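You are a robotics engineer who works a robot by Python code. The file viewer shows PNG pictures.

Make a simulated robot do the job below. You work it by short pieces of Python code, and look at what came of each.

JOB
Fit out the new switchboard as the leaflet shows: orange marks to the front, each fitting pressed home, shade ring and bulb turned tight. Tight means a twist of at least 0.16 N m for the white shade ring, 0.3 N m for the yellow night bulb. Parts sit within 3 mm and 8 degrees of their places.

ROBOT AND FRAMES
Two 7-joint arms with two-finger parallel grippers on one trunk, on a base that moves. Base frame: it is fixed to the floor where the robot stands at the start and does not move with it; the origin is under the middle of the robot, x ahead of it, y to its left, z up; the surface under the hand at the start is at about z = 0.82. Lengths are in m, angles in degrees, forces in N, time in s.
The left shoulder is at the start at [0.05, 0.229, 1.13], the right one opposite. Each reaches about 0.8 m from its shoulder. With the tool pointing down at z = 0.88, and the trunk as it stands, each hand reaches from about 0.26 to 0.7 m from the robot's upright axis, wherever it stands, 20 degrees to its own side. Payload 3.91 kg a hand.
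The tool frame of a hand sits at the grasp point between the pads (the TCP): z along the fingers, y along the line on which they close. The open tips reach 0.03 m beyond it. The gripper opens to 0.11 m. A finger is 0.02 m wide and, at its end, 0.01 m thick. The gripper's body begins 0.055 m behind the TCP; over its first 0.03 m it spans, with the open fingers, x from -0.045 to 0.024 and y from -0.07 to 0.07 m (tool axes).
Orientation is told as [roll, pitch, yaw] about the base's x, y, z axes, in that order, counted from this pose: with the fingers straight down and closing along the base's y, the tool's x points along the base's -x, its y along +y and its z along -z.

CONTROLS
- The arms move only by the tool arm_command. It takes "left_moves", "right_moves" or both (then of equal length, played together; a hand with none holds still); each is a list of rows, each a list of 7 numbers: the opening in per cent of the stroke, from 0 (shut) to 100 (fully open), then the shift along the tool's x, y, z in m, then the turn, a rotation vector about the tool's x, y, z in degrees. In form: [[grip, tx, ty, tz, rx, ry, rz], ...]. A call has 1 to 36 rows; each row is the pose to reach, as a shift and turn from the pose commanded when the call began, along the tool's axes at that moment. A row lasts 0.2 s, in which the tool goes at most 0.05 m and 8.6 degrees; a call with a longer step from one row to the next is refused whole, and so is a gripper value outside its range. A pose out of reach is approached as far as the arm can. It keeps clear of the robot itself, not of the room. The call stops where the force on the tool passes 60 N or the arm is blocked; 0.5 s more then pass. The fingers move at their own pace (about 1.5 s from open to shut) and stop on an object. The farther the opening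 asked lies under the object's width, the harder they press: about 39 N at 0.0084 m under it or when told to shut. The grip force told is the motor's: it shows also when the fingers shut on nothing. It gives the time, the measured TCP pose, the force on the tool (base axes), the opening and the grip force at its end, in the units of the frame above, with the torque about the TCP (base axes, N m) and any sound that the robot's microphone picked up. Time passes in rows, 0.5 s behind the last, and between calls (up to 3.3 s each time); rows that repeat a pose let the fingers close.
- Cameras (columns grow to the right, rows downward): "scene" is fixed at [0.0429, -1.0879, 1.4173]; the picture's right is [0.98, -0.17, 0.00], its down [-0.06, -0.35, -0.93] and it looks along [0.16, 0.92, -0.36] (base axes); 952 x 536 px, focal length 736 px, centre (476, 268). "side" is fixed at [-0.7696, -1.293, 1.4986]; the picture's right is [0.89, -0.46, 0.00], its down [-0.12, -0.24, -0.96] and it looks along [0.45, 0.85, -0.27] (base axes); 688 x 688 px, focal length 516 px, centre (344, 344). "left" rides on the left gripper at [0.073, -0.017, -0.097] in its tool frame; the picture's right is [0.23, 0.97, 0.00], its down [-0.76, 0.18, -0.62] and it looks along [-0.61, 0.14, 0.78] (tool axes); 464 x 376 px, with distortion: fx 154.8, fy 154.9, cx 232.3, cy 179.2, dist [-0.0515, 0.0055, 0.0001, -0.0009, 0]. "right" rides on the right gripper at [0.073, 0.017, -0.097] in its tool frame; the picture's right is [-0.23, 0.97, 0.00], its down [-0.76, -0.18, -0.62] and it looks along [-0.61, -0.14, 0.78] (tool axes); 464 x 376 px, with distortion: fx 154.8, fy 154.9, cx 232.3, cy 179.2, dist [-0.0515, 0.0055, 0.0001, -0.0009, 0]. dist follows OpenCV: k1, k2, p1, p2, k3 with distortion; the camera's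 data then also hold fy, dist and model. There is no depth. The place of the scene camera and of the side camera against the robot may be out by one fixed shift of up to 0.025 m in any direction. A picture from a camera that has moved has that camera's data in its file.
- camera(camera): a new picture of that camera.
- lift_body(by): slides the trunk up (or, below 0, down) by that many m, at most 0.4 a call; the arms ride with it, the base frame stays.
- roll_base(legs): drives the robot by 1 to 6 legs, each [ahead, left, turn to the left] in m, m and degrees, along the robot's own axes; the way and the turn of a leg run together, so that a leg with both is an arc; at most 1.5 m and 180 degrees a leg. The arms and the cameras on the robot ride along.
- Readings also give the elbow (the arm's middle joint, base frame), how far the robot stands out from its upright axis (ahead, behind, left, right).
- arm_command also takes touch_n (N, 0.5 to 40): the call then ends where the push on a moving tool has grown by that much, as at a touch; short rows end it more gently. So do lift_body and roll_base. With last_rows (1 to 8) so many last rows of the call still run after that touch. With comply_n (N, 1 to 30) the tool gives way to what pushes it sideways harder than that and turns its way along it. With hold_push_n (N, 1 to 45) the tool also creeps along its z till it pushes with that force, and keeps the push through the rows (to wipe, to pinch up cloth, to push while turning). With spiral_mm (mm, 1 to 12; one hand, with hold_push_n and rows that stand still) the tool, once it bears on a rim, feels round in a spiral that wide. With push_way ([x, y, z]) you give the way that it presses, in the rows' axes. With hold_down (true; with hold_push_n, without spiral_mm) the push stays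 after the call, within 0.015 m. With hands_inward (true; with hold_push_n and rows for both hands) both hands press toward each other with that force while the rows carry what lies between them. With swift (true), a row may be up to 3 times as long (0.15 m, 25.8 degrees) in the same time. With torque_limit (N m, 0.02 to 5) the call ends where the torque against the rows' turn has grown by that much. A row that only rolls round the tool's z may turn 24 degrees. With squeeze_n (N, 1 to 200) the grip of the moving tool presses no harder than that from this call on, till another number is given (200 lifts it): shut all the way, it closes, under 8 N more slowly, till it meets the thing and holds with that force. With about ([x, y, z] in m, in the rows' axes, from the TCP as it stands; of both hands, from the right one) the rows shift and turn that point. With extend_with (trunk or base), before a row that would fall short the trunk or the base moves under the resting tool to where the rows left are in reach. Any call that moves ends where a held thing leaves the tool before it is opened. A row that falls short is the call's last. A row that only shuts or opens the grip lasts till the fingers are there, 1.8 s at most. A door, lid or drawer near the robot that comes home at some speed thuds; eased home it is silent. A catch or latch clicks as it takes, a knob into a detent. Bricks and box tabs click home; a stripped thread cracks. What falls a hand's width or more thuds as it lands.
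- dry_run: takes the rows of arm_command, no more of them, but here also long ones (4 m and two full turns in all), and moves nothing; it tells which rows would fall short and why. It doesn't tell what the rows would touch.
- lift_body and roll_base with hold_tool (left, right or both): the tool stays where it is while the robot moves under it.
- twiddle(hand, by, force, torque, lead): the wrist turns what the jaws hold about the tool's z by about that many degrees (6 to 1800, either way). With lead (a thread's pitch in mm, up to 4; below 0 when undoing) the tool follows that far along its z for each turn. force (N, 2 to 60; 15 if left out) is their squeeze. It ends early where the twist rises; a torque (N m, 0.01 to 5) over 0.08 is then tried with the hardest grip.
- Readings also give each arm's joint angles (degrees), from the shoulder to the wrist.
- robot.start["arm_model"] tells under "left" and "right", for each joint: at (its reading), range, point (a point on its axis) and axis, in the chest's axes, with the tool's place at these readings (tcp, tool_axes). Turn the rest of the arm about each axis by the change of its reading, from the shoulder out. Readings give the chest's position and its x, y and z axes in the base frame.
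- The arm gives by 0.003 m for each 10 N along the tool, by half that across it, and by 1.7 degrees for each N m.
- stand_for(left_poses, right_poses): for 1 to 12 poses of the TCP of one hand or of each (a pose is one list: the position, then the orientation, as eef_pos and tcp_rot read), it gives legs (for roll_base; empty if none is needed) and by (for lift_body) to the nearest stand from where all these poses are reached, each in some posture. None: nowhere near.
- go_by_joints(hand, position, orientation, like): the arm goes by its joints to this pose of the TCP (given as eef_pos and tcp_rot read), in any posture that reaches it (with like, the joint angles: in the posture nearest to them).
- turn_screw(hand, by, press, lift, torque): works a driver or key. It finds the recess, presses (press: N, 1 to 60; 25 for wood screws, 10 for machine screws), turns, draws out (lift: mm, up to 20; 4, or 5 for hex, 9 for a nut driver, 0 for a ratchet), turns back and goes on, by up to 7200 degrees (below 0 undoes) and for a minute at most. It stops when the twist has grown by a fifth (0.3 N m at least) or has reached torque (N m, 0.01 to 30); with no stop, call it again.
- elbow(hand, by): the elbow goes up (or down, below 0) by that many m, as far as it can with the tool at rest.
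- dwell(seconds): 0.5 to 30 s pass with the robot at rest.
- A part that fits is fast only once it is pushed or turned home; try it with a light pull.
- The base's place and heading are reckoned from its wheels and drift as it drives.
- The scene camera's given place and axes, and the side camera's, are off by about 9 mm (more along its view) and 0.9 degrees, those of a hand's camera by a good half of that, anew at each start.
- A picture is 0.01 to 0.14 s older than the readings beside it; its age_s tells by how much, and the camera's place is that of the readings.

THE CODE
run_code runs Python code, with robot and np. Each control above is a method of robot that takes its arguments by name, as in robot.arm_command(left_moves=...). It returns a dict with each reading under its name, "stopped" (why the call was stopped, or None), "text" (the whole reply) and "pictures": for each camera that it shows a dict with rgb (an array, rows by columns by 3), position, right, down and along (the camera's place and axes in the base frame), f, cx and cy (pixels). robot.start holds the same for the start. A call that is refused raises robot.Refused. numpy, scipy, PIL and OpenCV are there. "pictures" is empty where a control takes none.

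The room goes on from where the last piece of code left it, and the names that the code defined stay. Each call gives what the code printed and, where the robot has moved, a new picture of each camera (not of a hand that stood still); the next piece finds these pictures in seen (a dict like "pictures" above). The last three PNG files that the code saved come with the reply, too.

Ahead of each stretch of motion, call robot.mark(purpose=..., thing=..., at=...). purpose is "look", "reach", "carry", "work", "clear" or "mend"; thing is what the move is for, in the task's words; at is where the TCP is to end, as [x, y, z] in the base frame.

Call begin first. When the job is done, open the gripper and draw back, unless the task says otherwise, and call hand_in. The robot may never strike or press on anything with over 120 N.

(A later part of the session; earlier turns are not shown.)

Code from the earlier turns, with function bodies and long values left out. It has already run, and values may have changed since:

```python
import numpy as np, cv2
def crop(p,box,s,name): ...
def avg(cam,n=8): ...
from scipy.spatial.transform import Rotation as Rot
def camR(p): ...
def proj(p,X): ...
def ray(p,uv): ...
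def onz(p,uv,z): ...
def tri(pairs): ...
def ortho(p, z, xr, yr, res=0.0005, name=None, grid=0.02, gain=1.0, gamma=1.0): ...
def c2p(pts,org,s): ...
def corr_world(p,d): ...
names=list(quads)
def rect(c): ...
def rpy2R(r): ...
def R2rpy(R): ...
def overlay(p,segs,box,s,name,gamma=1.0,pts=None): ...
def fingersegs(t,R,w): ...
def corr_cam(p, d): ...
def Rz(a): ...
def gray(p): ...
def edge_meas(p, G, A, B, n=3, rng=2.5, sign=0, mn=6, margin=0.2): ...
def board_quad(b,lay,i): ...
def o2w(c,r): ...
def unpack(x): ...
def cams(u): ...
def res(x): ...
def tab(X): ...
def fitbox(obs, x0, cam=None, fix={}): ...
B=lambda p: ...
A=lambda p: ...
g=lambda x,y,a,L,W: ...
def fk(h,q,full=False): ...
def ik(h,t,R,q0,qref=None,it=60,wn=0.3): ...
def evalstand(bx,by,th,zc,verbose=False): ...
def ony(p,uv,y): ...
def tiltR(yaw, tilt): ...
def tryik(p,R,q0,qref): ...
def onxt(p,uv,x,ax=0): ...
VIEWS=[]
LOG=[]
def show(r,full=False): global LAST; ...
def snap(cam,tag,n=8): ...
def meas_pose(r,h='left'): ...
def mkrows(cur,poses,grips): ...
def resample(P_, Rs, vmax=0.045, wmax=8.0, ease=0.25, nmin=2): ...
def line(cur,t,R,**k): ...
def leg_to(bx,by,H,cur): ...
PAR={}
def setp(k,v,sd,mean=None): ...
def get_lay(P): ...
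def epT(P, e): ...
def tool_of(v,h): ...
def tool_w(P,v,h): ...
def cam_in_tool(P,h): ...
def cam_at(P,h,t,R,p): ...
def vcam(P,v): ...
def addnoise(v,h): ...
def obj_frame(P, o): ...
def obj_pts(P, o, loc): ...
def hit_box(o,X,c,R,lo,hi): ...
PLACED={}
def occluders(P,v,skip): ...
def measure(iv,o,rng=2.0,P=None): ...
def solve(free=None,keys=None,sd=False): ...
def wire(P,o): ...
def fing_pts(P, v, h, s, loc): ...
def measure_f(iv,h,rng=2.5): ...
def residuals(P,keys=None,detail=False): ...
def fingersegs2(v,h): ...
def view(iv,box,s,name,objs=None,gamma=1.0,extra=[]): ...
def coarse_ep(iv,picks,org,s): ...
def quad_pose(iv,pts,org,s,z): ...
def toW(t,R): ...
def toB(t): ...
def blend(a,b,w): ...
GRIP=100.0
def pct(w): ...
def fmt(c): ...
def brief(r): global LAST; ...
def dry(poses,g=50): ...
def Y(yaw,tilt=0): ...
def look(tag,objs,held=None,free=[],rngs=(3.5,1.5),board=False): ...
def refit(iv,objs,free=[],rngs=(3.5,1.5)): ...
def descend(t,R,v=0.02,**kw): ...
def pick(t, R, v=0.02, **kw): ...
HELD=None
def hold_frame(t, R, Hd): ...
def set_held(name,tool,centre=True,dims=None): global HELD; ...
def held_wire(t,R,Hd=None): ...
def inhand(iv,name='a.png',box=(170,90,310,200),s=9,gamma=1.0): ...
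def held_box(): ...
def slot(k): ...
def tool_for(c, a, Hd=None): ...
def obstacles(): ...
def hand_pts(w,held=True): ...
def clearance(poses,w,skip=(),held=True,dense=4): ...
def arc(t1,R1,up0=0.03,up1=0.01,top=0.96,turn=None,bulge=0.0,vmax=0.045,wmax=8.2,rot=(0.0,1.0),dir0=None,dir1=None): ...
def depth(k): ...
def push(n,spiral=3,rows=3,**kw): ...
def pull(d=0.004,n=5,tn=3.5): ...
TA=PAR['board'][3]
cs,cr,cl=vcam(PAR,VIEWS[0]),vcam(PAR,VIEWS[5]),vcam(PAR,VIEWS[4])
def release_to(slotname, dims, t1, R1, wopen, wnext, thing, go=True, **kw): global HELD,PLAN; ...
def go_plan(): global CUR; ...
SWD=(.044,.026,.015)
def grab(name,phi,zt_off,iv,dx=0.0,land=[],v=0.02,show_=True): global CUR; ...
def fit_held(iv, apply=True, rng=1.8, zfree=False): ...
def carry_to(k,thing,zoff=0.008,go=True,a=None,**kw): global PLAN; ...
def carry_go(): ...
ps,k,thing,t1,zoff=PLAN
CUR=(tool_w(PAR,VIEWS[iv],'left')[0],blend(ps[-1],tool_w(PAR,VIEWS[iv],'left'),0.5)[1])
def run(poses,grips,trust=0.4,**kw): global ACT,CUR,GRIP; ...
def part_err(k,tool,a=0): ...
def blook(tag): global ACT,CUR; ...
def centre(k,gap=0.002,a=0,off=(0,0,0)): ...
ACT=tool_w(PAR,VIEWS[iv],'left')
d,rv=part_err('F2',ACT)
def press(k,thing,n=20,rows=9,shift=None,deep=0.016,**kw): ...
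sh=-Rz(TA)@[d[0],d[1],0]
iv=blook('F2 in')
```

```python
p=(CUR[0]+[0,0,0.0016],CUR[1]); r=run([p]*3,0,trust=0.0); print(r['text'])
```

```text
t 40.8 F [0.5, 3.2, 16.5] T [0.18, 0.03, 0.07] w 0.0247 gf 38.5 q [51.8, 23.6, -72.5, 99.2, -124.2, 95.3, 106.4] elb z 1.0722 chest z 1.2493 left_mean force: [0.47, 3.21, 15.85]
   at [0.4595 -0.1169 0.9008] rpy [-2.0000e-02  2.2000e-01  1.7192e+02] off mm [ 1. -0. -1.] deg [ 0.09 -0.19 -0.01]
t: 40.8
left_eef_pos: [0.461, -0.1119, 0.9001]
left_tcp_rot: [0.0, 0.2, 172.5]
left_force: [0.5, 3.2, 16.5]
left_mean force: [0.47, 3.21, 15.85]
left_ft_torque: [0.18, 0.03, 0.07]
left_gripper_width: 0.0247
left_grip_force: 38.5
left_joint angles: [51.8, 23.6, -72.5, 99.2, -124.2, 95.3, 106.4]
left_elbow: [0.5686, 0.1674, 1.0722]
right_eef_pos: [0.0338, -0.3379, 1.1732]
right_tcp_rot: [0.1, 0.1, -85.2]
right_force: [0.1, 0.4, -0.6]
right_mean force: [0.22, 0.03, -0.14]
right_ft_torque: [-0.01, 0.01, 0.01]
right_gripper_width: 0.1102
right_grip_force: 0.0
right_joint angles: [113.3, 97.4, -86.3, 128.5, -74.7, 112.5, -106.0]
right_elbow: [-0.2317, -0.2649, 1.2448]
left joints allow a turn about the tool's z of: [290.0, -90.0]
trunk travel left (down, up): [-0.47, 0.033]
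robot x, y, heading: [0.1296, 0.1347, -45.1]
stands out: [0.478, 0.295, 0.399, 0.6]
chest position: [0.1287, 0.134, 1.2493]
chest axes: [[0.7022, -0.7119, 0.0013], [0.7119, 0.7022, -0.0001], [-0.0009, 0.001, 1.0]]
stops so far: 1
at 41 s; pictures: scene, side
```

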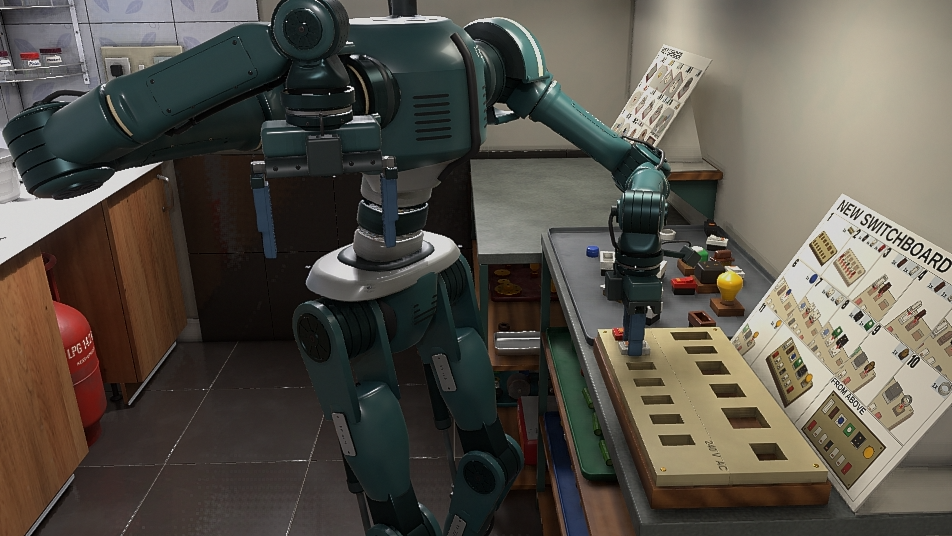

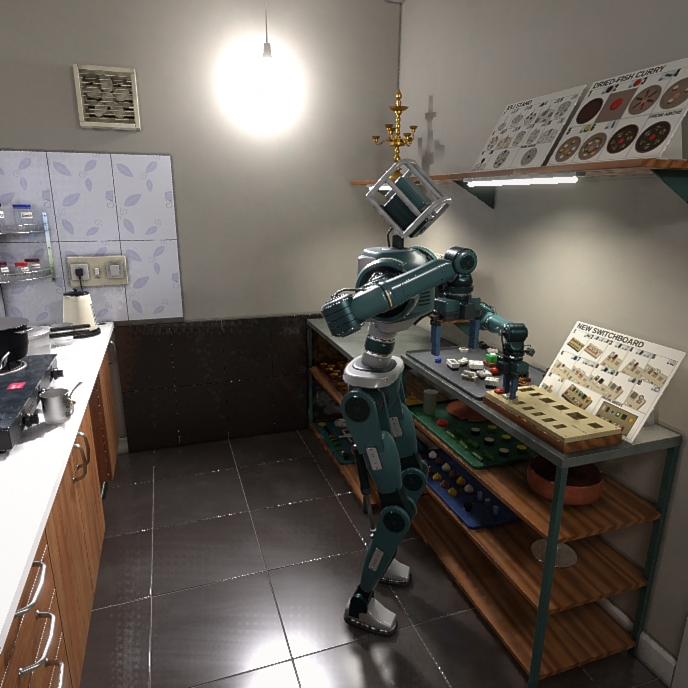

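```python
KZ=0.000345
def tug(target=4.0,F=None):
    global CUR
    F=LAST['left_force'][2] if F is None else F
    z=ACT[0][2]; CUR=(CUR[0].copy(),CUR[1]); CUR[0][2]=z-F*KZ
    p=(np.array([CUR[0][0],CUR[0][1],z+target*KZ]),CUR[1]); mid=blend(CUR,p,0.75); z0=toW(*meas_pose(LAST))[0][2]
    r=run([mid,p,p],0,trust=0.0); f=r['left_force'][2]; rise=ACT[0][2]-z0
    print('   pull %.1f N (mean %s), rose %.1f mm'%(f,r.get('left_mean force'),rise*1000)); CUR=(p[0],CUR[1]); return f,rise
ACT=(tool_w(PAR,VIEWS[29],'left')[0],ACT[1]); CUR=(ACT[0],CUR[1])
f,rise=tug(F=15.85)
p=PAR['W4']
if f<-2: release_to('F2',SWD,[p[0],p[1],0.903],Y(p[2]+180),.035,.042,'white switch',go=False,up0=0.018,up1=0.008,top=0.945,turn=153,rot=(0.05,0.95))
```

```text
t 41.5 F [-2.5, -2.1, -0.3] T [-0.02, -0.01, 0.0] w 0.0247 gf 39.3 q [51.8, 23.8, -72.5, 99.6, -124.2, 95.2, 106.5] elb z 1.0721 chest z 1.2503
   at [0.4596 -0.1168 0.9008] rpy [0.0000e+00 1.2000e-01 1.7192e+02] off mm [ 1.1  0.1 -0.8] deg [ 0.06 -0.05 -0.01]
   pull -0.3 N (mean None), rose 0.0 mm
at 42 s; pictures: scene, side
```

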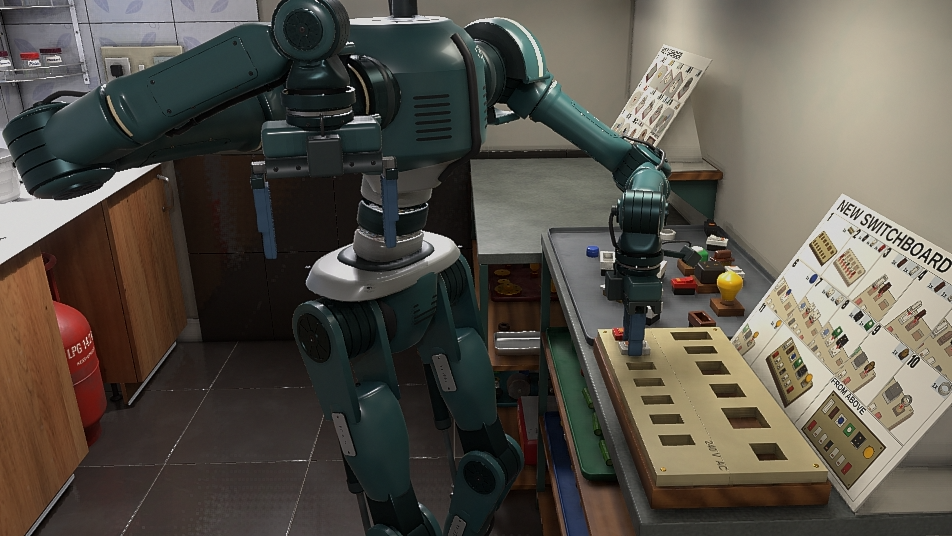

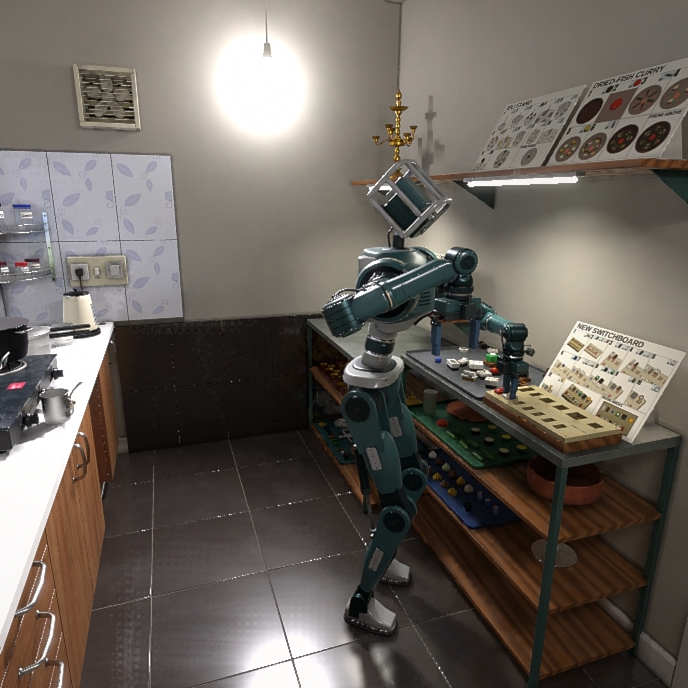

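```python
KZ=0.00042
p_=(CUR[0]+[0,0,0.002],CUR[1]); r=run([p_]*2,0,trust=0.0); f=r['left_force'][2]
CUR=(np.array([CUR[0][0],CUR[0][1],0.9002-f*KZ]),CUR[1])
p=PAR['W4']
if f<-2: release_to('F2',SWD,[p[0],p[1],0.903],Y(p[2]+180),.035,.042,'white switch',go=False,up0=0.018,up1=0.008,top=0.945,turn=153,rot=(0.05,0.95))
```

```text
t 42.0 F [-2.7, -0.7, -4.5] T [-0.03, -0.05, 0.01] w 0.0247 gf 39.2 q [51.8, 23.8, -72.5, 99.5, -124.1, 95.3, 106.5] elb z 1.0721 chest z 1.2504
   at [0.4596 -0.1163 0.9004] rpy [-0.0000e+00  1.0000e-01  1.7195e+02] off mm [ 1.1  0.5 -3.1] deg [ 0.06 -0.03  0.02]
24 {'F2': (4.4, 0), 'F1': (5.6, 0), 'BU': (6.4, 11), 'board': (8.1, 0), 'wall': (11.8, 23)} every row is in reach
at 42 s; pictures: scene, side
```

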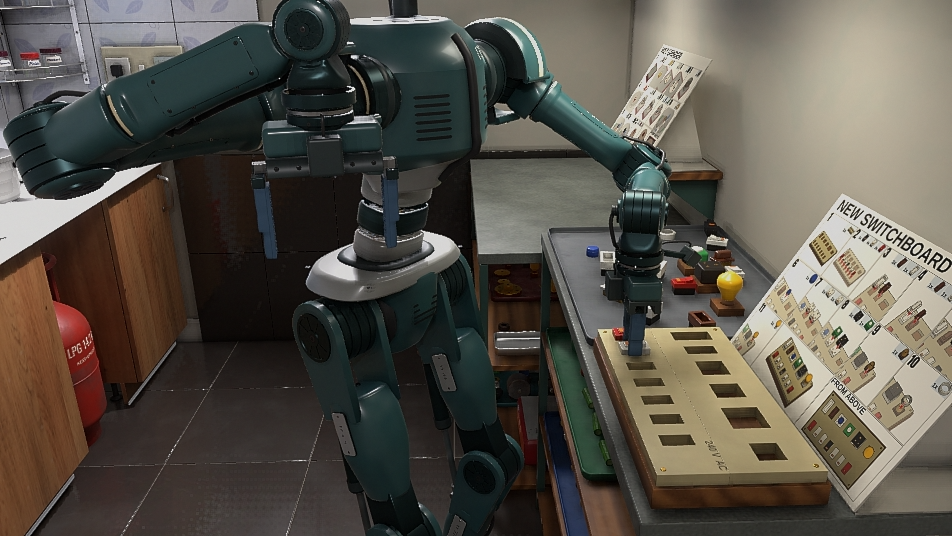

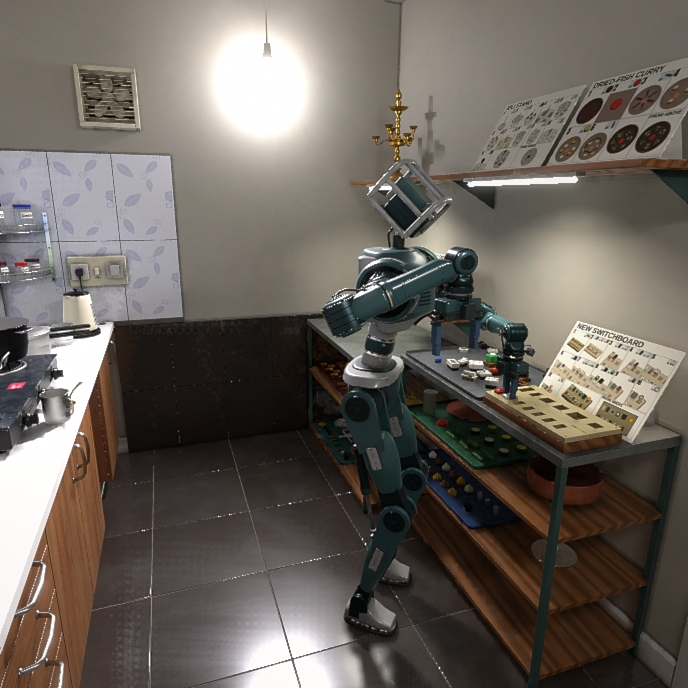

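```python
tt=np.array([p[0],p[1],0.903])-Rz(TA)@[0.005,0,0]
release_to('F2',SWD,tt,Y(p[2]+180),.034,.042,'white switch',go=False,up0=0.018,up1=0.008,top=0.945,turn=153,rot=(0.03,0.92),bulge=-0.06)
go_plan()
iv=look('W4 hover',['W4'],free=['W4']); snap('scene','W4 hover',4)
view(iv,(100,40,440,260),4.3,'a.png',gamma=0.7); view(iv+1,(640,130,780,290),7.5,'b.png',gamma=0.8)
```

```text
24 {'F2': (3.9, 0), 'F1': (6.1, 0), 'board': (8.2, 0), 'wall': (16.8, 23), 'W4': (20.2, 23)} every row is in reach
t 48.1 F [-1.0, 0.3, -0.9] T [-0.01, 0.01, 0.01] w 0.042 gf 0.0 q [30.7, 82.0, -54.0, 54.0, -81.8, 67.6, 158.8] elb z 1.2092 chest z 1.2524
   at [0.8512 0.3916 0.9055] rpy [ -0.     0.07 -34.99] off mm [1.  2.5 2.5] deg [ 0.04  0.06 -0.04]
view 30 {'W4': 15} (45, 0.18) noise mm [ 0.5  0.7 -0.2] deg [ 0.01 -0.01  0.  ] ('W4', [0.8551, 0.3883, 145.0778])
at 48 s; pictures: scene, left, side, a.png, b.png
```

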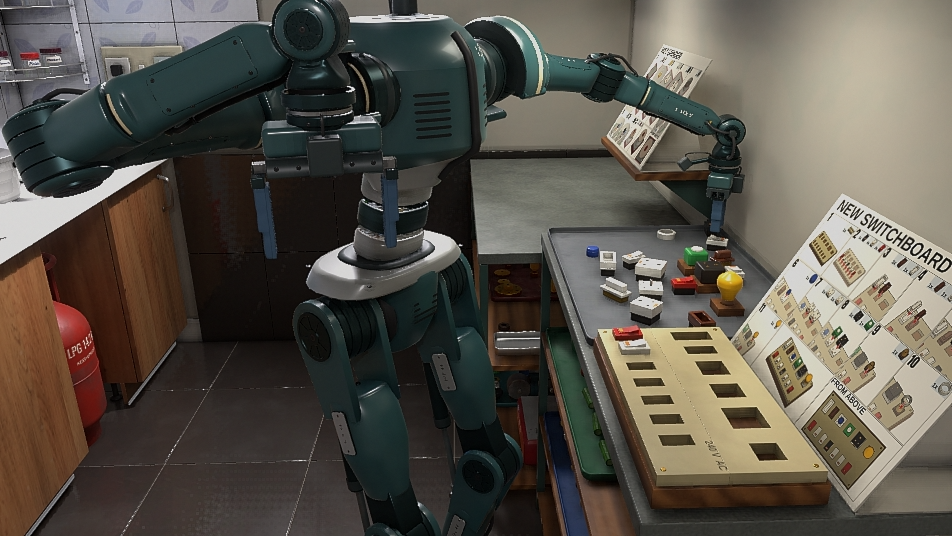

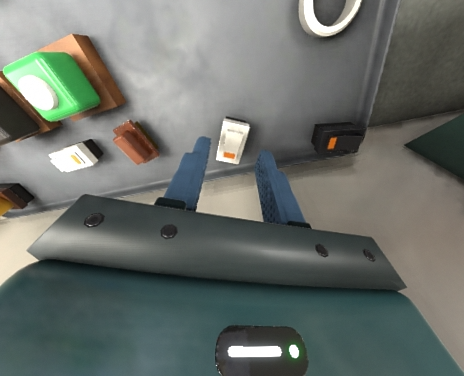

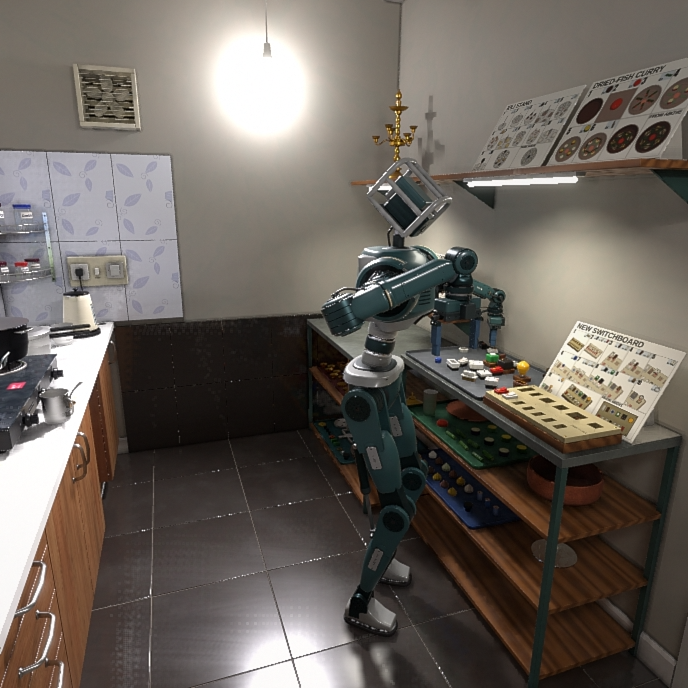

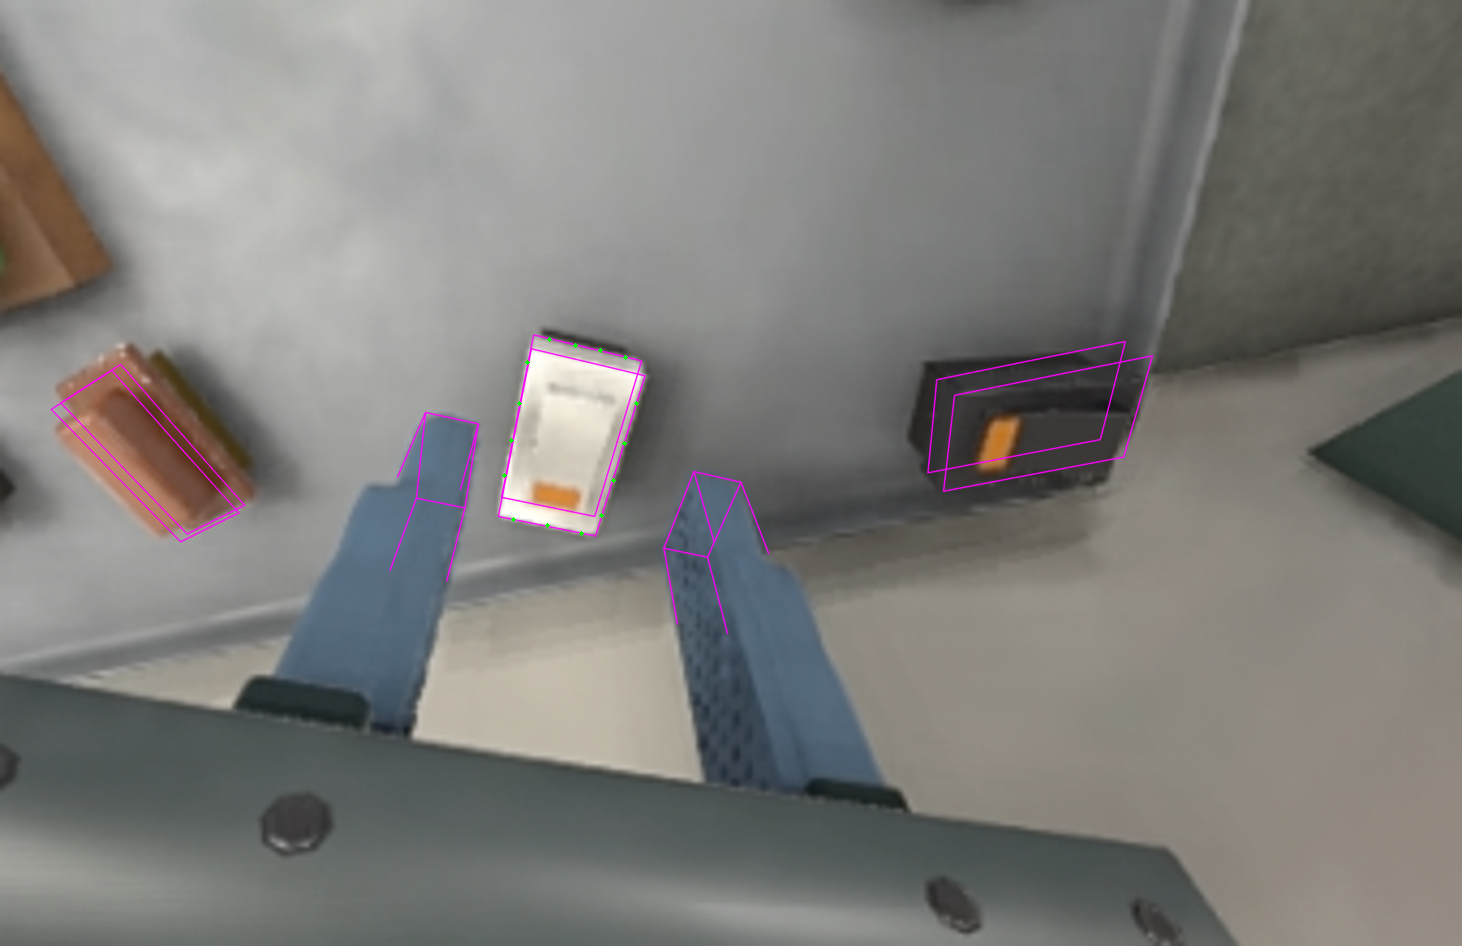

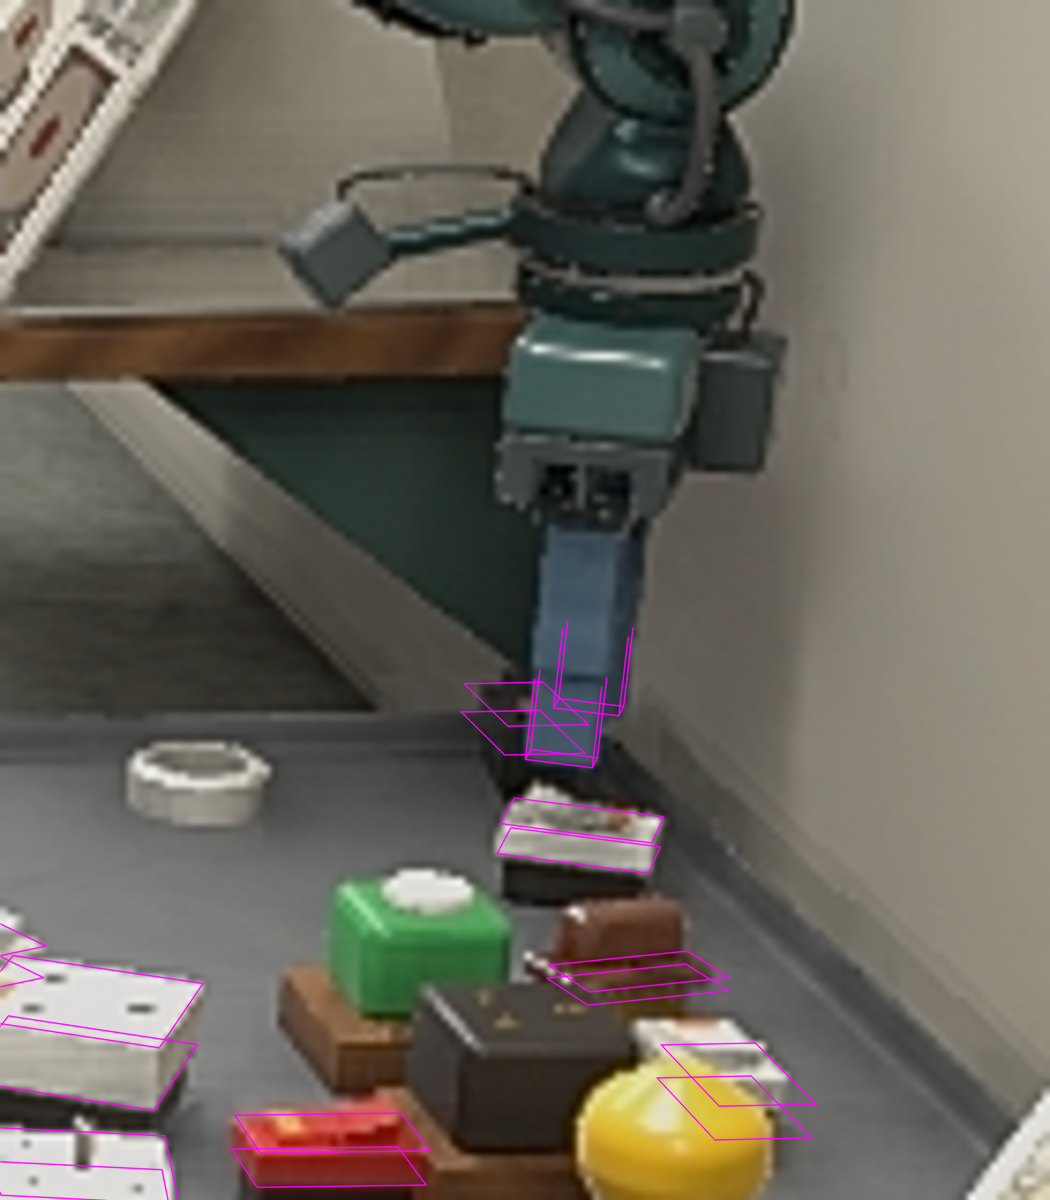

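```python
c30=vcam(PAR,VIEWS[30])
X,e=tri([(c30,c2p((1308,452),(100,40),4.3)),(vcam(PAR,VIEWS[5]),c2p((562,568),(340,130),11))]); print('bracket foot',tab(X),e)
X,e=tri([(c30,c2p((998,443),(100,40),4.3)),(cs,c2p((827,667),(620,150),9))]); print('BK mark',X,tab(X),e)
p_,l=quad_pose(30,[(940,492),(1108,484),(1146,380),(955,398)],(100,40),4.3,0.849); print(p_,l,tab([*p_[:2],0]))
view(30,(290,100,390,180),12,'b.png',objs=[],gamma=0.5)
j=grab('W4',180,0.017,30,dx=0.001); fit_held(j,rng=3); inhand(j)
carry_to('F3','white switch',go=False,up0=0.035,up1=0.012,top=0.968,turn=-153,rot=(0.08,0.97),bulge=-0.06)
```

```text
bracket foot [0.83910342 0.69694638 0.84003924] [array([ 0.4, -0.3]), array([-0.1,  0.1])]
BK mark [0.88848432 0.48473197 0.85170455] [0.81119061 0.60525967 0.85170455] [array([ 0., -0.]), array([ 0., -0.])]
[ 0.89317466  0.49516721 73.89387905] [0.04322647 0.02733026 0.04394458 0.025056  ] [0.81436145 0.61625236 0.        ]
t 50.1 F [0.8, -0.3, 0.0] T [-0.01, 0.02, 0.02] w 0.025 gf 39.1 q [30.7, 76.6, -54.4, 48.1, -83.3, 65.5, 156.8] elb z 1.1829 chest z 1.2524 left_mean force: [0.1, -0.36, -0.02]
   at [0.8537 0.3868 0.8697] rpy [ -0.07   0.17 -34.97] off mm [-0.6 -2.1 -2.3] deg [ 0.04  0.18 -0.04]
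held W4 [-0.9  0.  46.7]
   near-low [ 0.09 -0.01  0.02  0.15]   far-top [-0.26 -0.37 -0.59 -0.64] -> dx mm -0.21
25 {'board': (8.0, 24), 'wall': (12.7, 0), 'F2': (14.3, 24), 'F1': (29.1, 21), 'GP': (35.0, 5)} every row is in reach
at 50 s; pictures: scene, left, side, b.png, a.png
```

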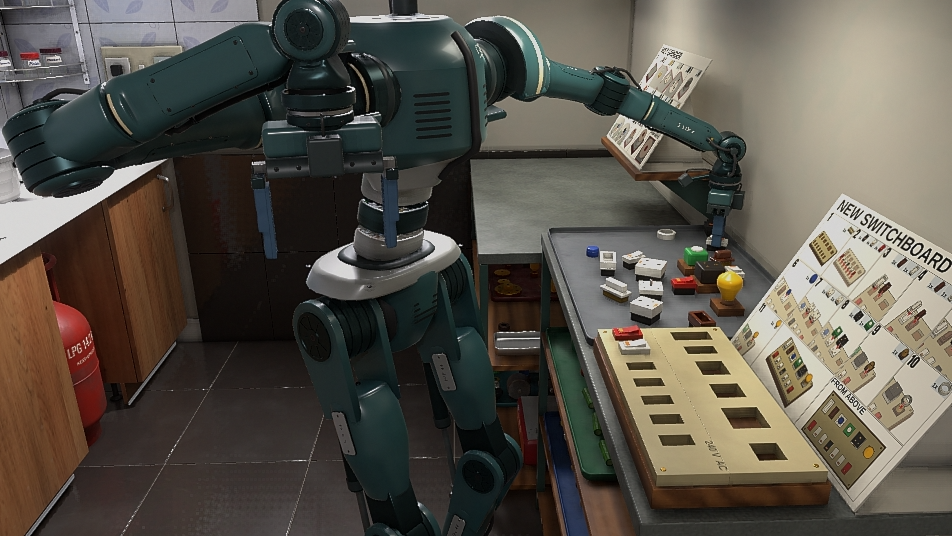

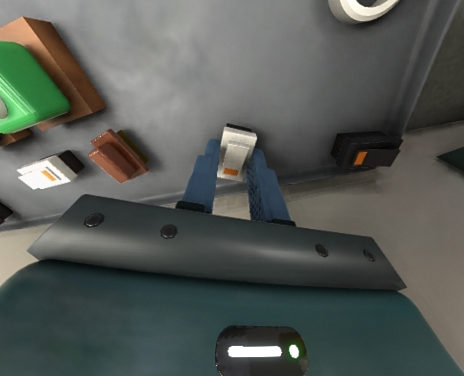

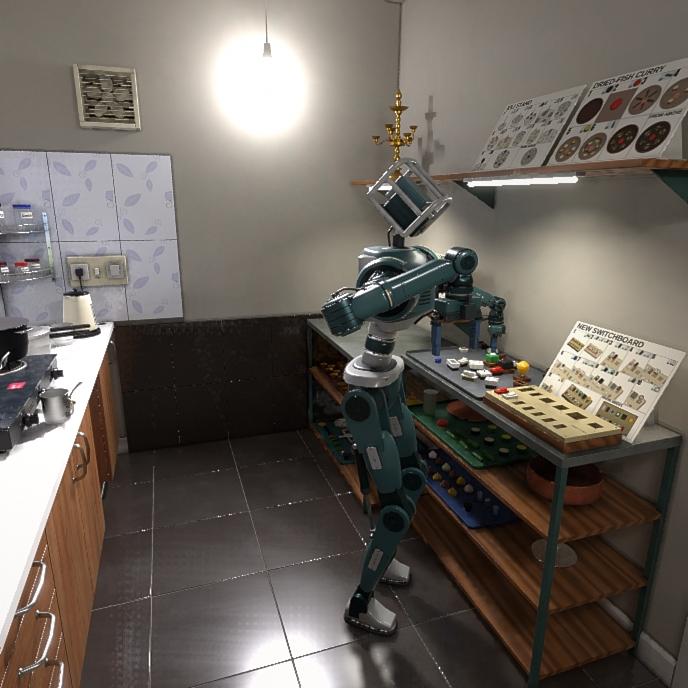

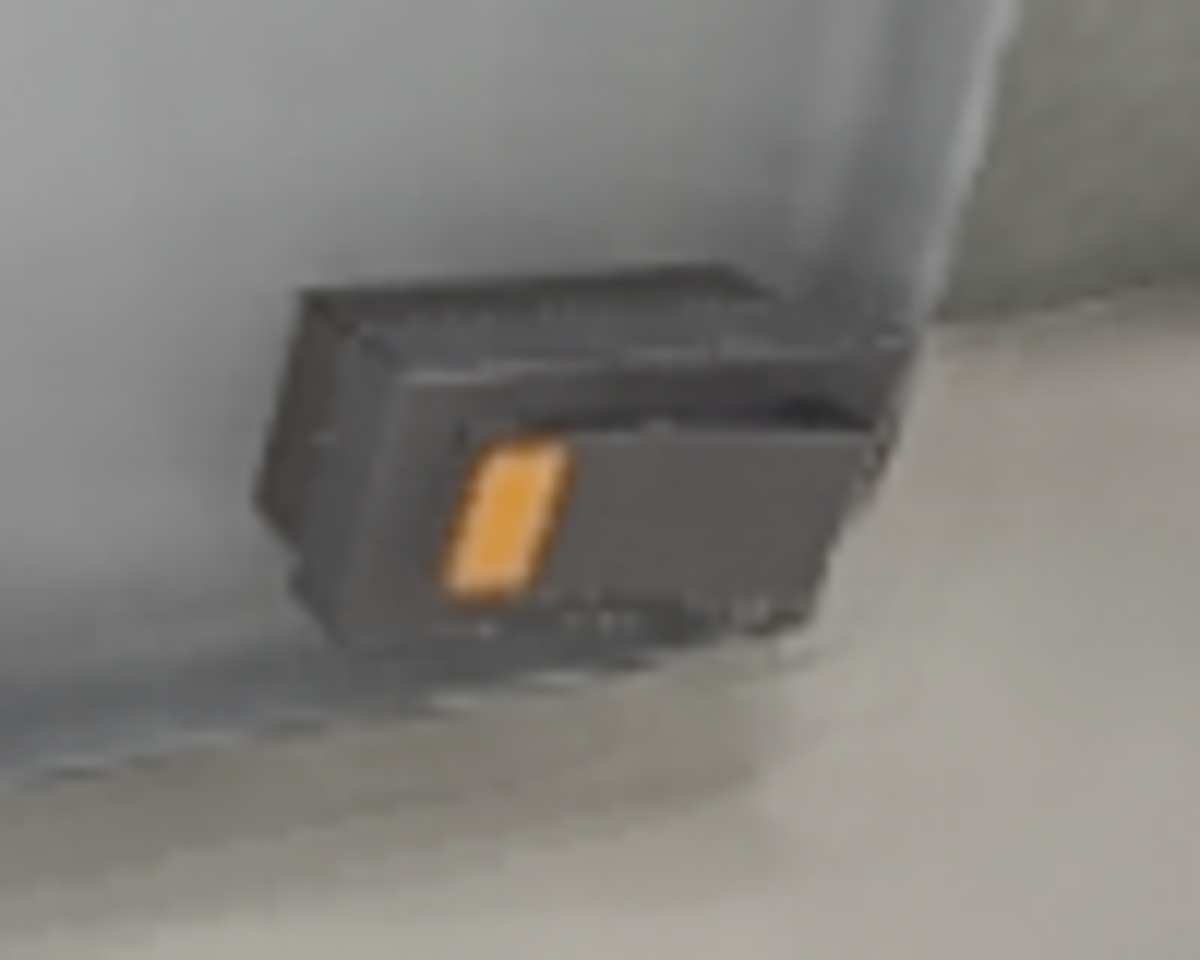

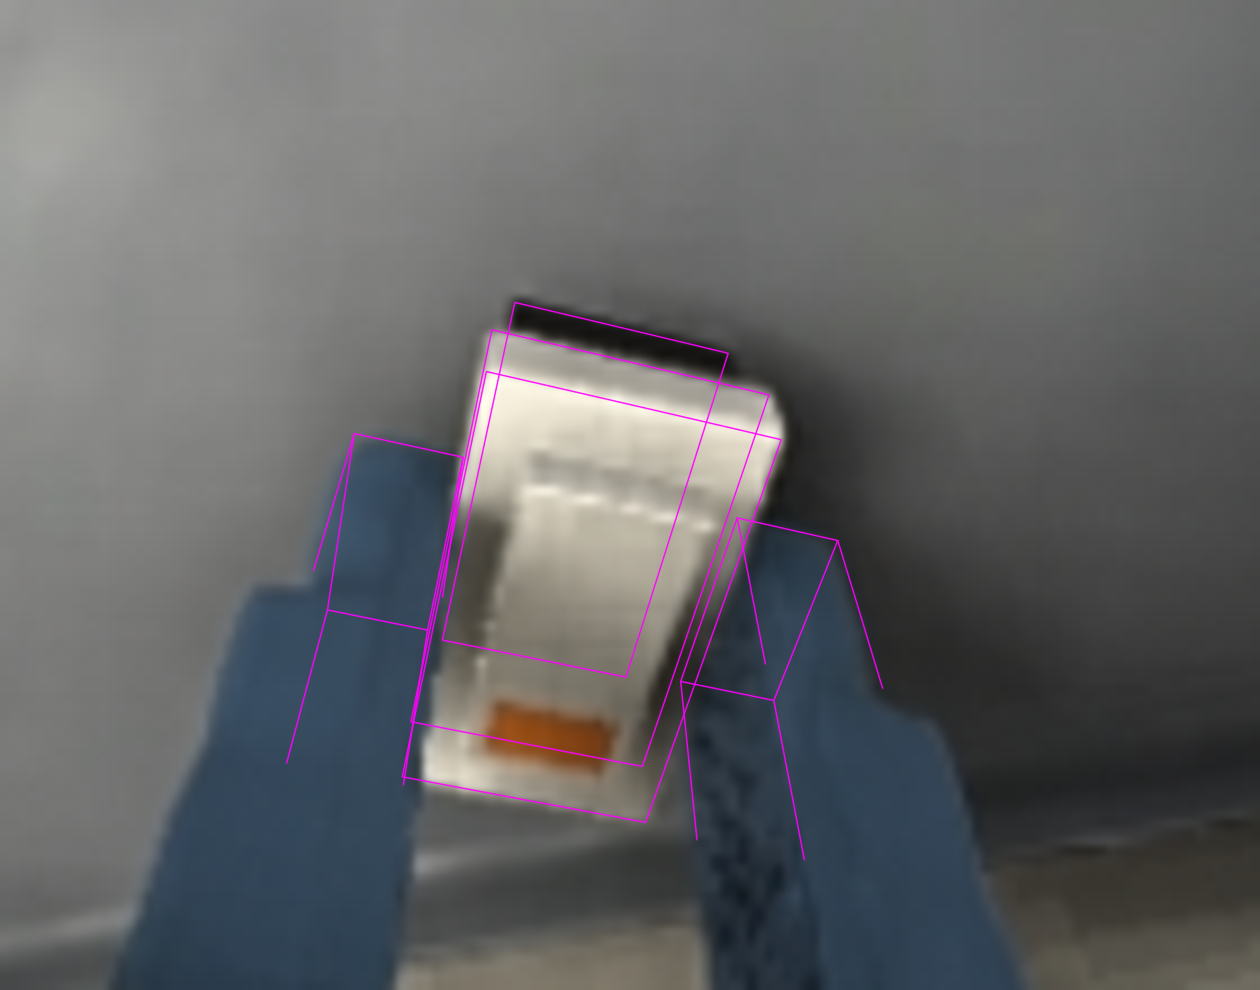

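```python
setp('BK',[0.8925,0.4955,74],[.004,.004,6])
HELD['p'][2]=0.0448; fit_held(j,rng=3)
def settle(ps):
    # stretch the last step so that the arm arrives at rest
    a=blend(ps[-2],ps[-1],0.8); return list(ps[:-1])+[a,ps[-1],ps[-1]]
def carry_go():
    ps,k,thing,t1,zoff=PLAN
    robot.mark(purpose='carry',thing=thing,at=toB(t1-[0,0,zoff+0.014])); run(settle(ps),0)
    return blook(k+' hover')
def go_plan():
    ps,gs,thing,t1=PLAN
    robot.mark(purpose='reach',thing=thing,at=toB(np.asarray(t1)-[0,0,0.032]))
    return run(settle(ps),gs+gs[-1:]*2)
CUR=(ACT[0],CUR[1])
iv=carry_to('F3','white switch',zoff=0.006,up0=0.035,up1=0.014,top=0.968,turn=-153,rot=(0.08,0.97),bulge=-0.06)
d,rv=part_err('F3',ACT); snap('scene','F3 hover',4)
inhand(iv); view(iv+1,(600,300,690,380),12,'b.png',extra=held_wire(*ACT))
```

```text
near-low [0.99 0.89 0.89 1.06]   far-top [1.4  1.26 1.08 1.06] -> dx mm 1.05
25 {'board': (6.0, 24), 'F2': (12.0, 24), 'wall': (13.0, 0), 'F1': (30.3, 21), 'GP': (36.4, 5)} every row is in reach
t 55.6 F [0.3, 1.0, 0.0] T [0.0, 0.01, -0.02] w 0.025 gf 39.2 q [57.8, 16.6, -74.4, 89.8, -120.8, 94.3, 105.8] elb z 1.094 chest z 1.2496
   at [0.4541 -0.1645 0.9167] rpy [ 2.300e-01 -4.000e-02  1.722e+02] off mm [-0.9 -0.7 -1. ] deg [-0.21  0.1   0.31]
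view 33 {'B': 10, 'F4': 8, 'F5': 13, 'F6': 12, 'F7': 12, 'R1': 4, 'R2': 5, 'R3': 7, 'R4': 11, 'R5': 9} (91, 0.2) noise mm [ 0.4  0.  -0.4] deg [ 0.04  0.01 -0.08]
   part vs F3 mm [-0.42 -0.88  4.6 ] deg [-0.19  0.08  0.23]
at 56 s; pictures: scene, left, side, a.png, b.png
```

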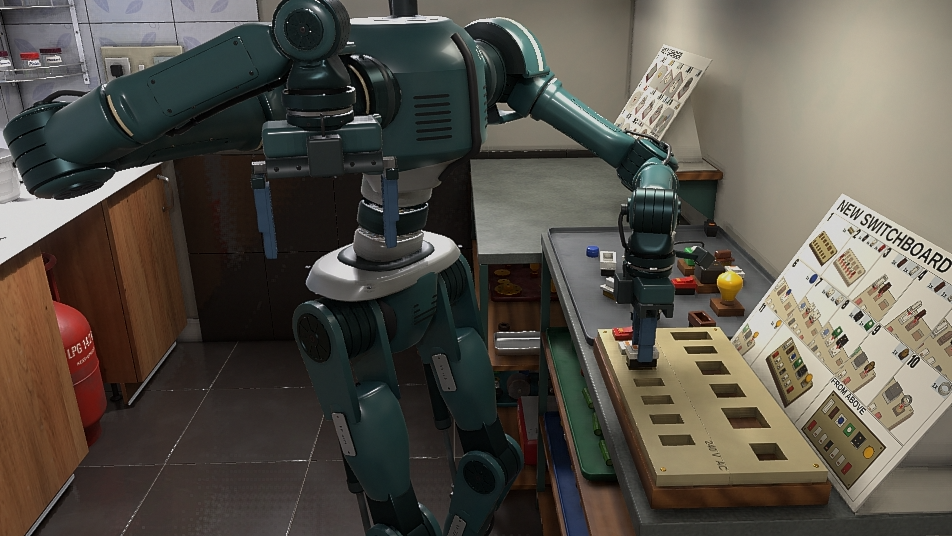

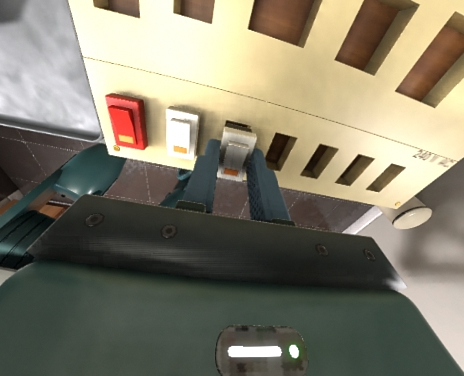

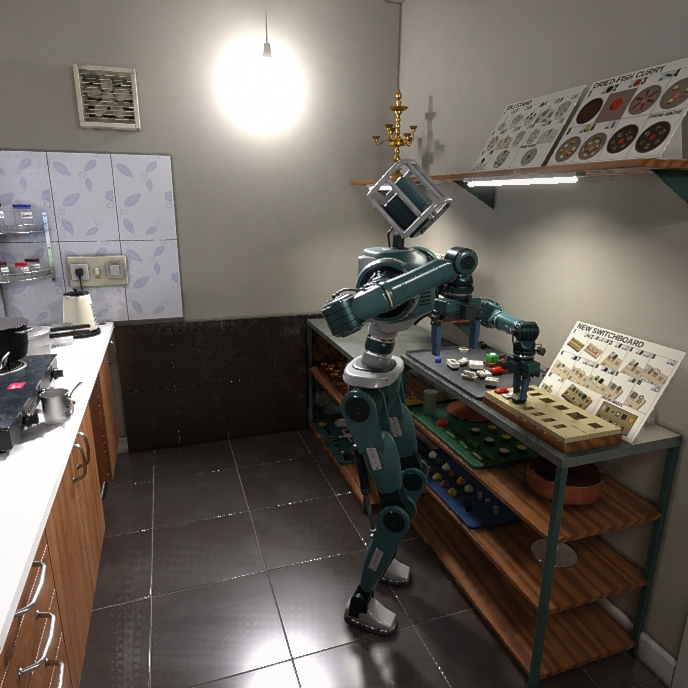

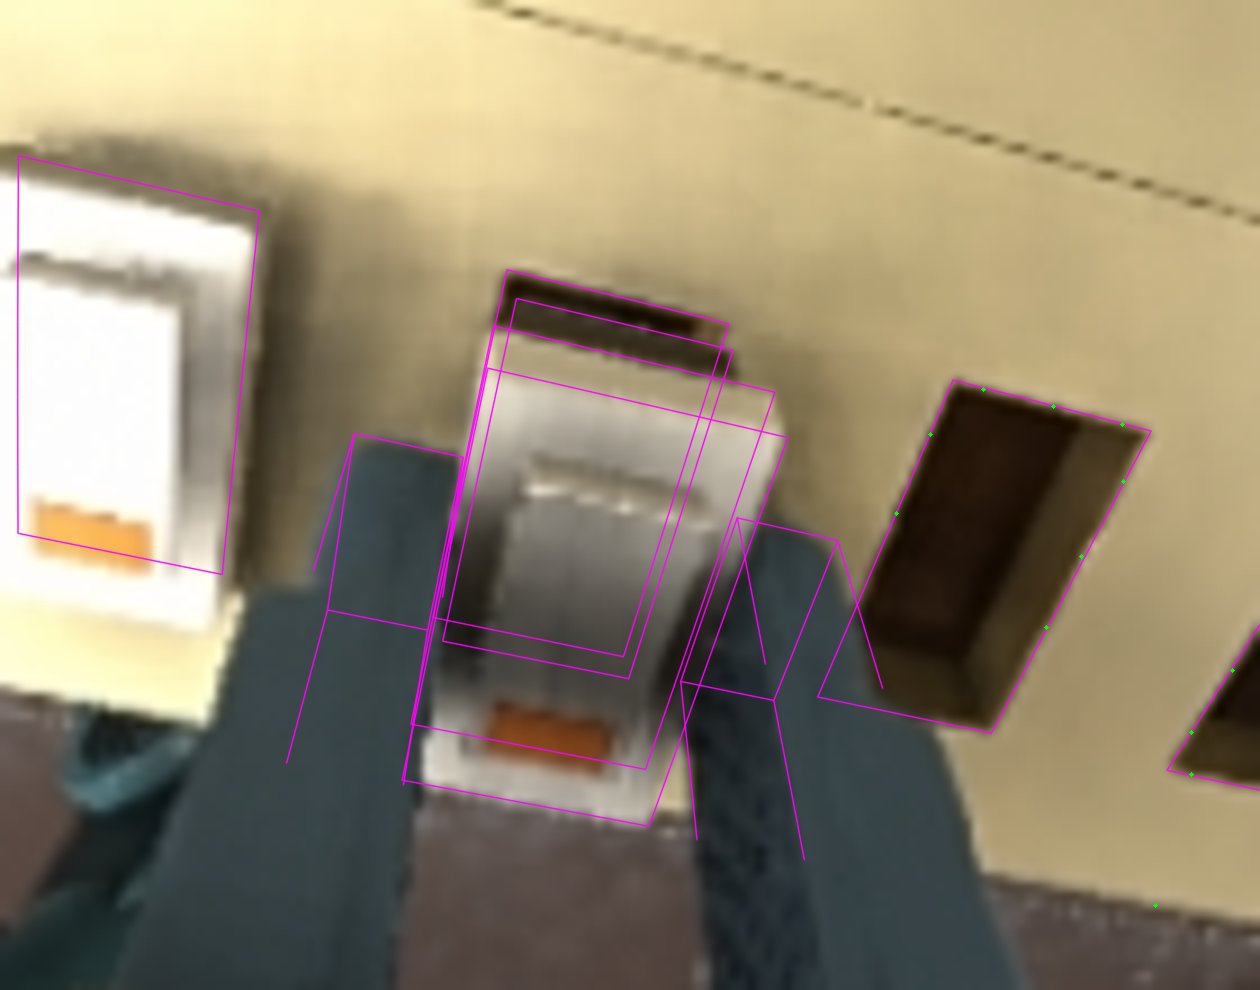

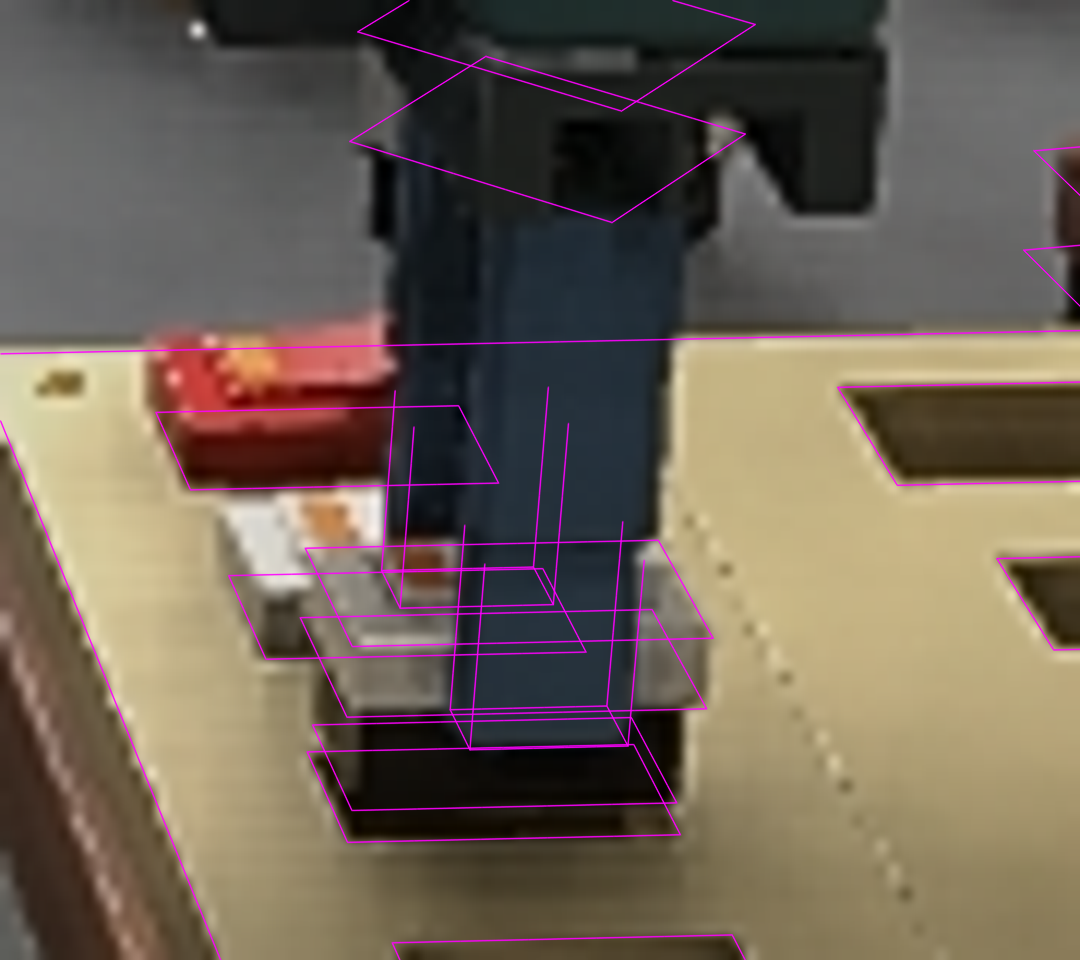

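```python
def seat(k,thing,d,n=20,rows=10,home=-0.0135,pull=4.0):
    global ACT,CUR
    r=press(k,thing,n=n,rows=rows,shift=-Rz(TA)@[d[0],d[1],0]); F=r['left_force'][2]; snapd='heard' in r['text']
    iv=blook(k+' in'); d,rv=part_err(k,ACT); inhand(iv)
    if snapd and abs(d[2]-home)<0.0015: return tug(pull,F=F)[0]
    print('NOT HOME'); return 0
f=seat('F3','white switch',d)
```

```text
t 57.8 F [-0.3, 1.2, 18.4] T [0.3, -0.08, 0.05] w 0.025 gf 39.7 q [56.4, 16.2, -75.5, 87.8, -122.3, 92.3, 105.0] elb z 1.0862 chest z 1.2495 left_mean force: [-0.22, 0.96, 12.61] heard: snap
   at [0.4556 -0.1635 0.8978] rpy [-7.0000e-02  1.8000e-01  1.7216e+02] off mm [  0.6   0.1 -18.5] deg [ 0.08 -0.18  0.22]
view 35 {'B': 6, 'F4': 9, 'F5': 14, 'F6': 13, 'F7': 12, 'R1': 3, 'R2': 4, 'R3': 7, 'R4': 10, 'R5': 6} (84, 0.24) noise mm [-0.9 -0.3  0.1] deg [-0.07  0.02  0.02]
   part vs F3 mm [ -0.08  -0.12 -13.8 ] deg [-0.   -0.15  0.29]
t 58.5 F [-0.3, -3.0, -3.3] T [0.11, -0.19, 0.01] w 0.0246 gf 39.1 q [56.5, 16.4, -75.5, 88.4, -122.3, 92.4, 105.3] elb z 1.0844 chest z 1.25
   at [0.4556 -0.1636 0.8978] rpy [4.0000e-02 1.2000e-01 1.7216e+02] off mm [ 0.9  0.2 -1.7] deg [-0.03 -0.07  0.19]
   pull -3.3 N (mean None), rose 0.0 mm
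at 59 s; pictures: scene, left, side, a.png
```

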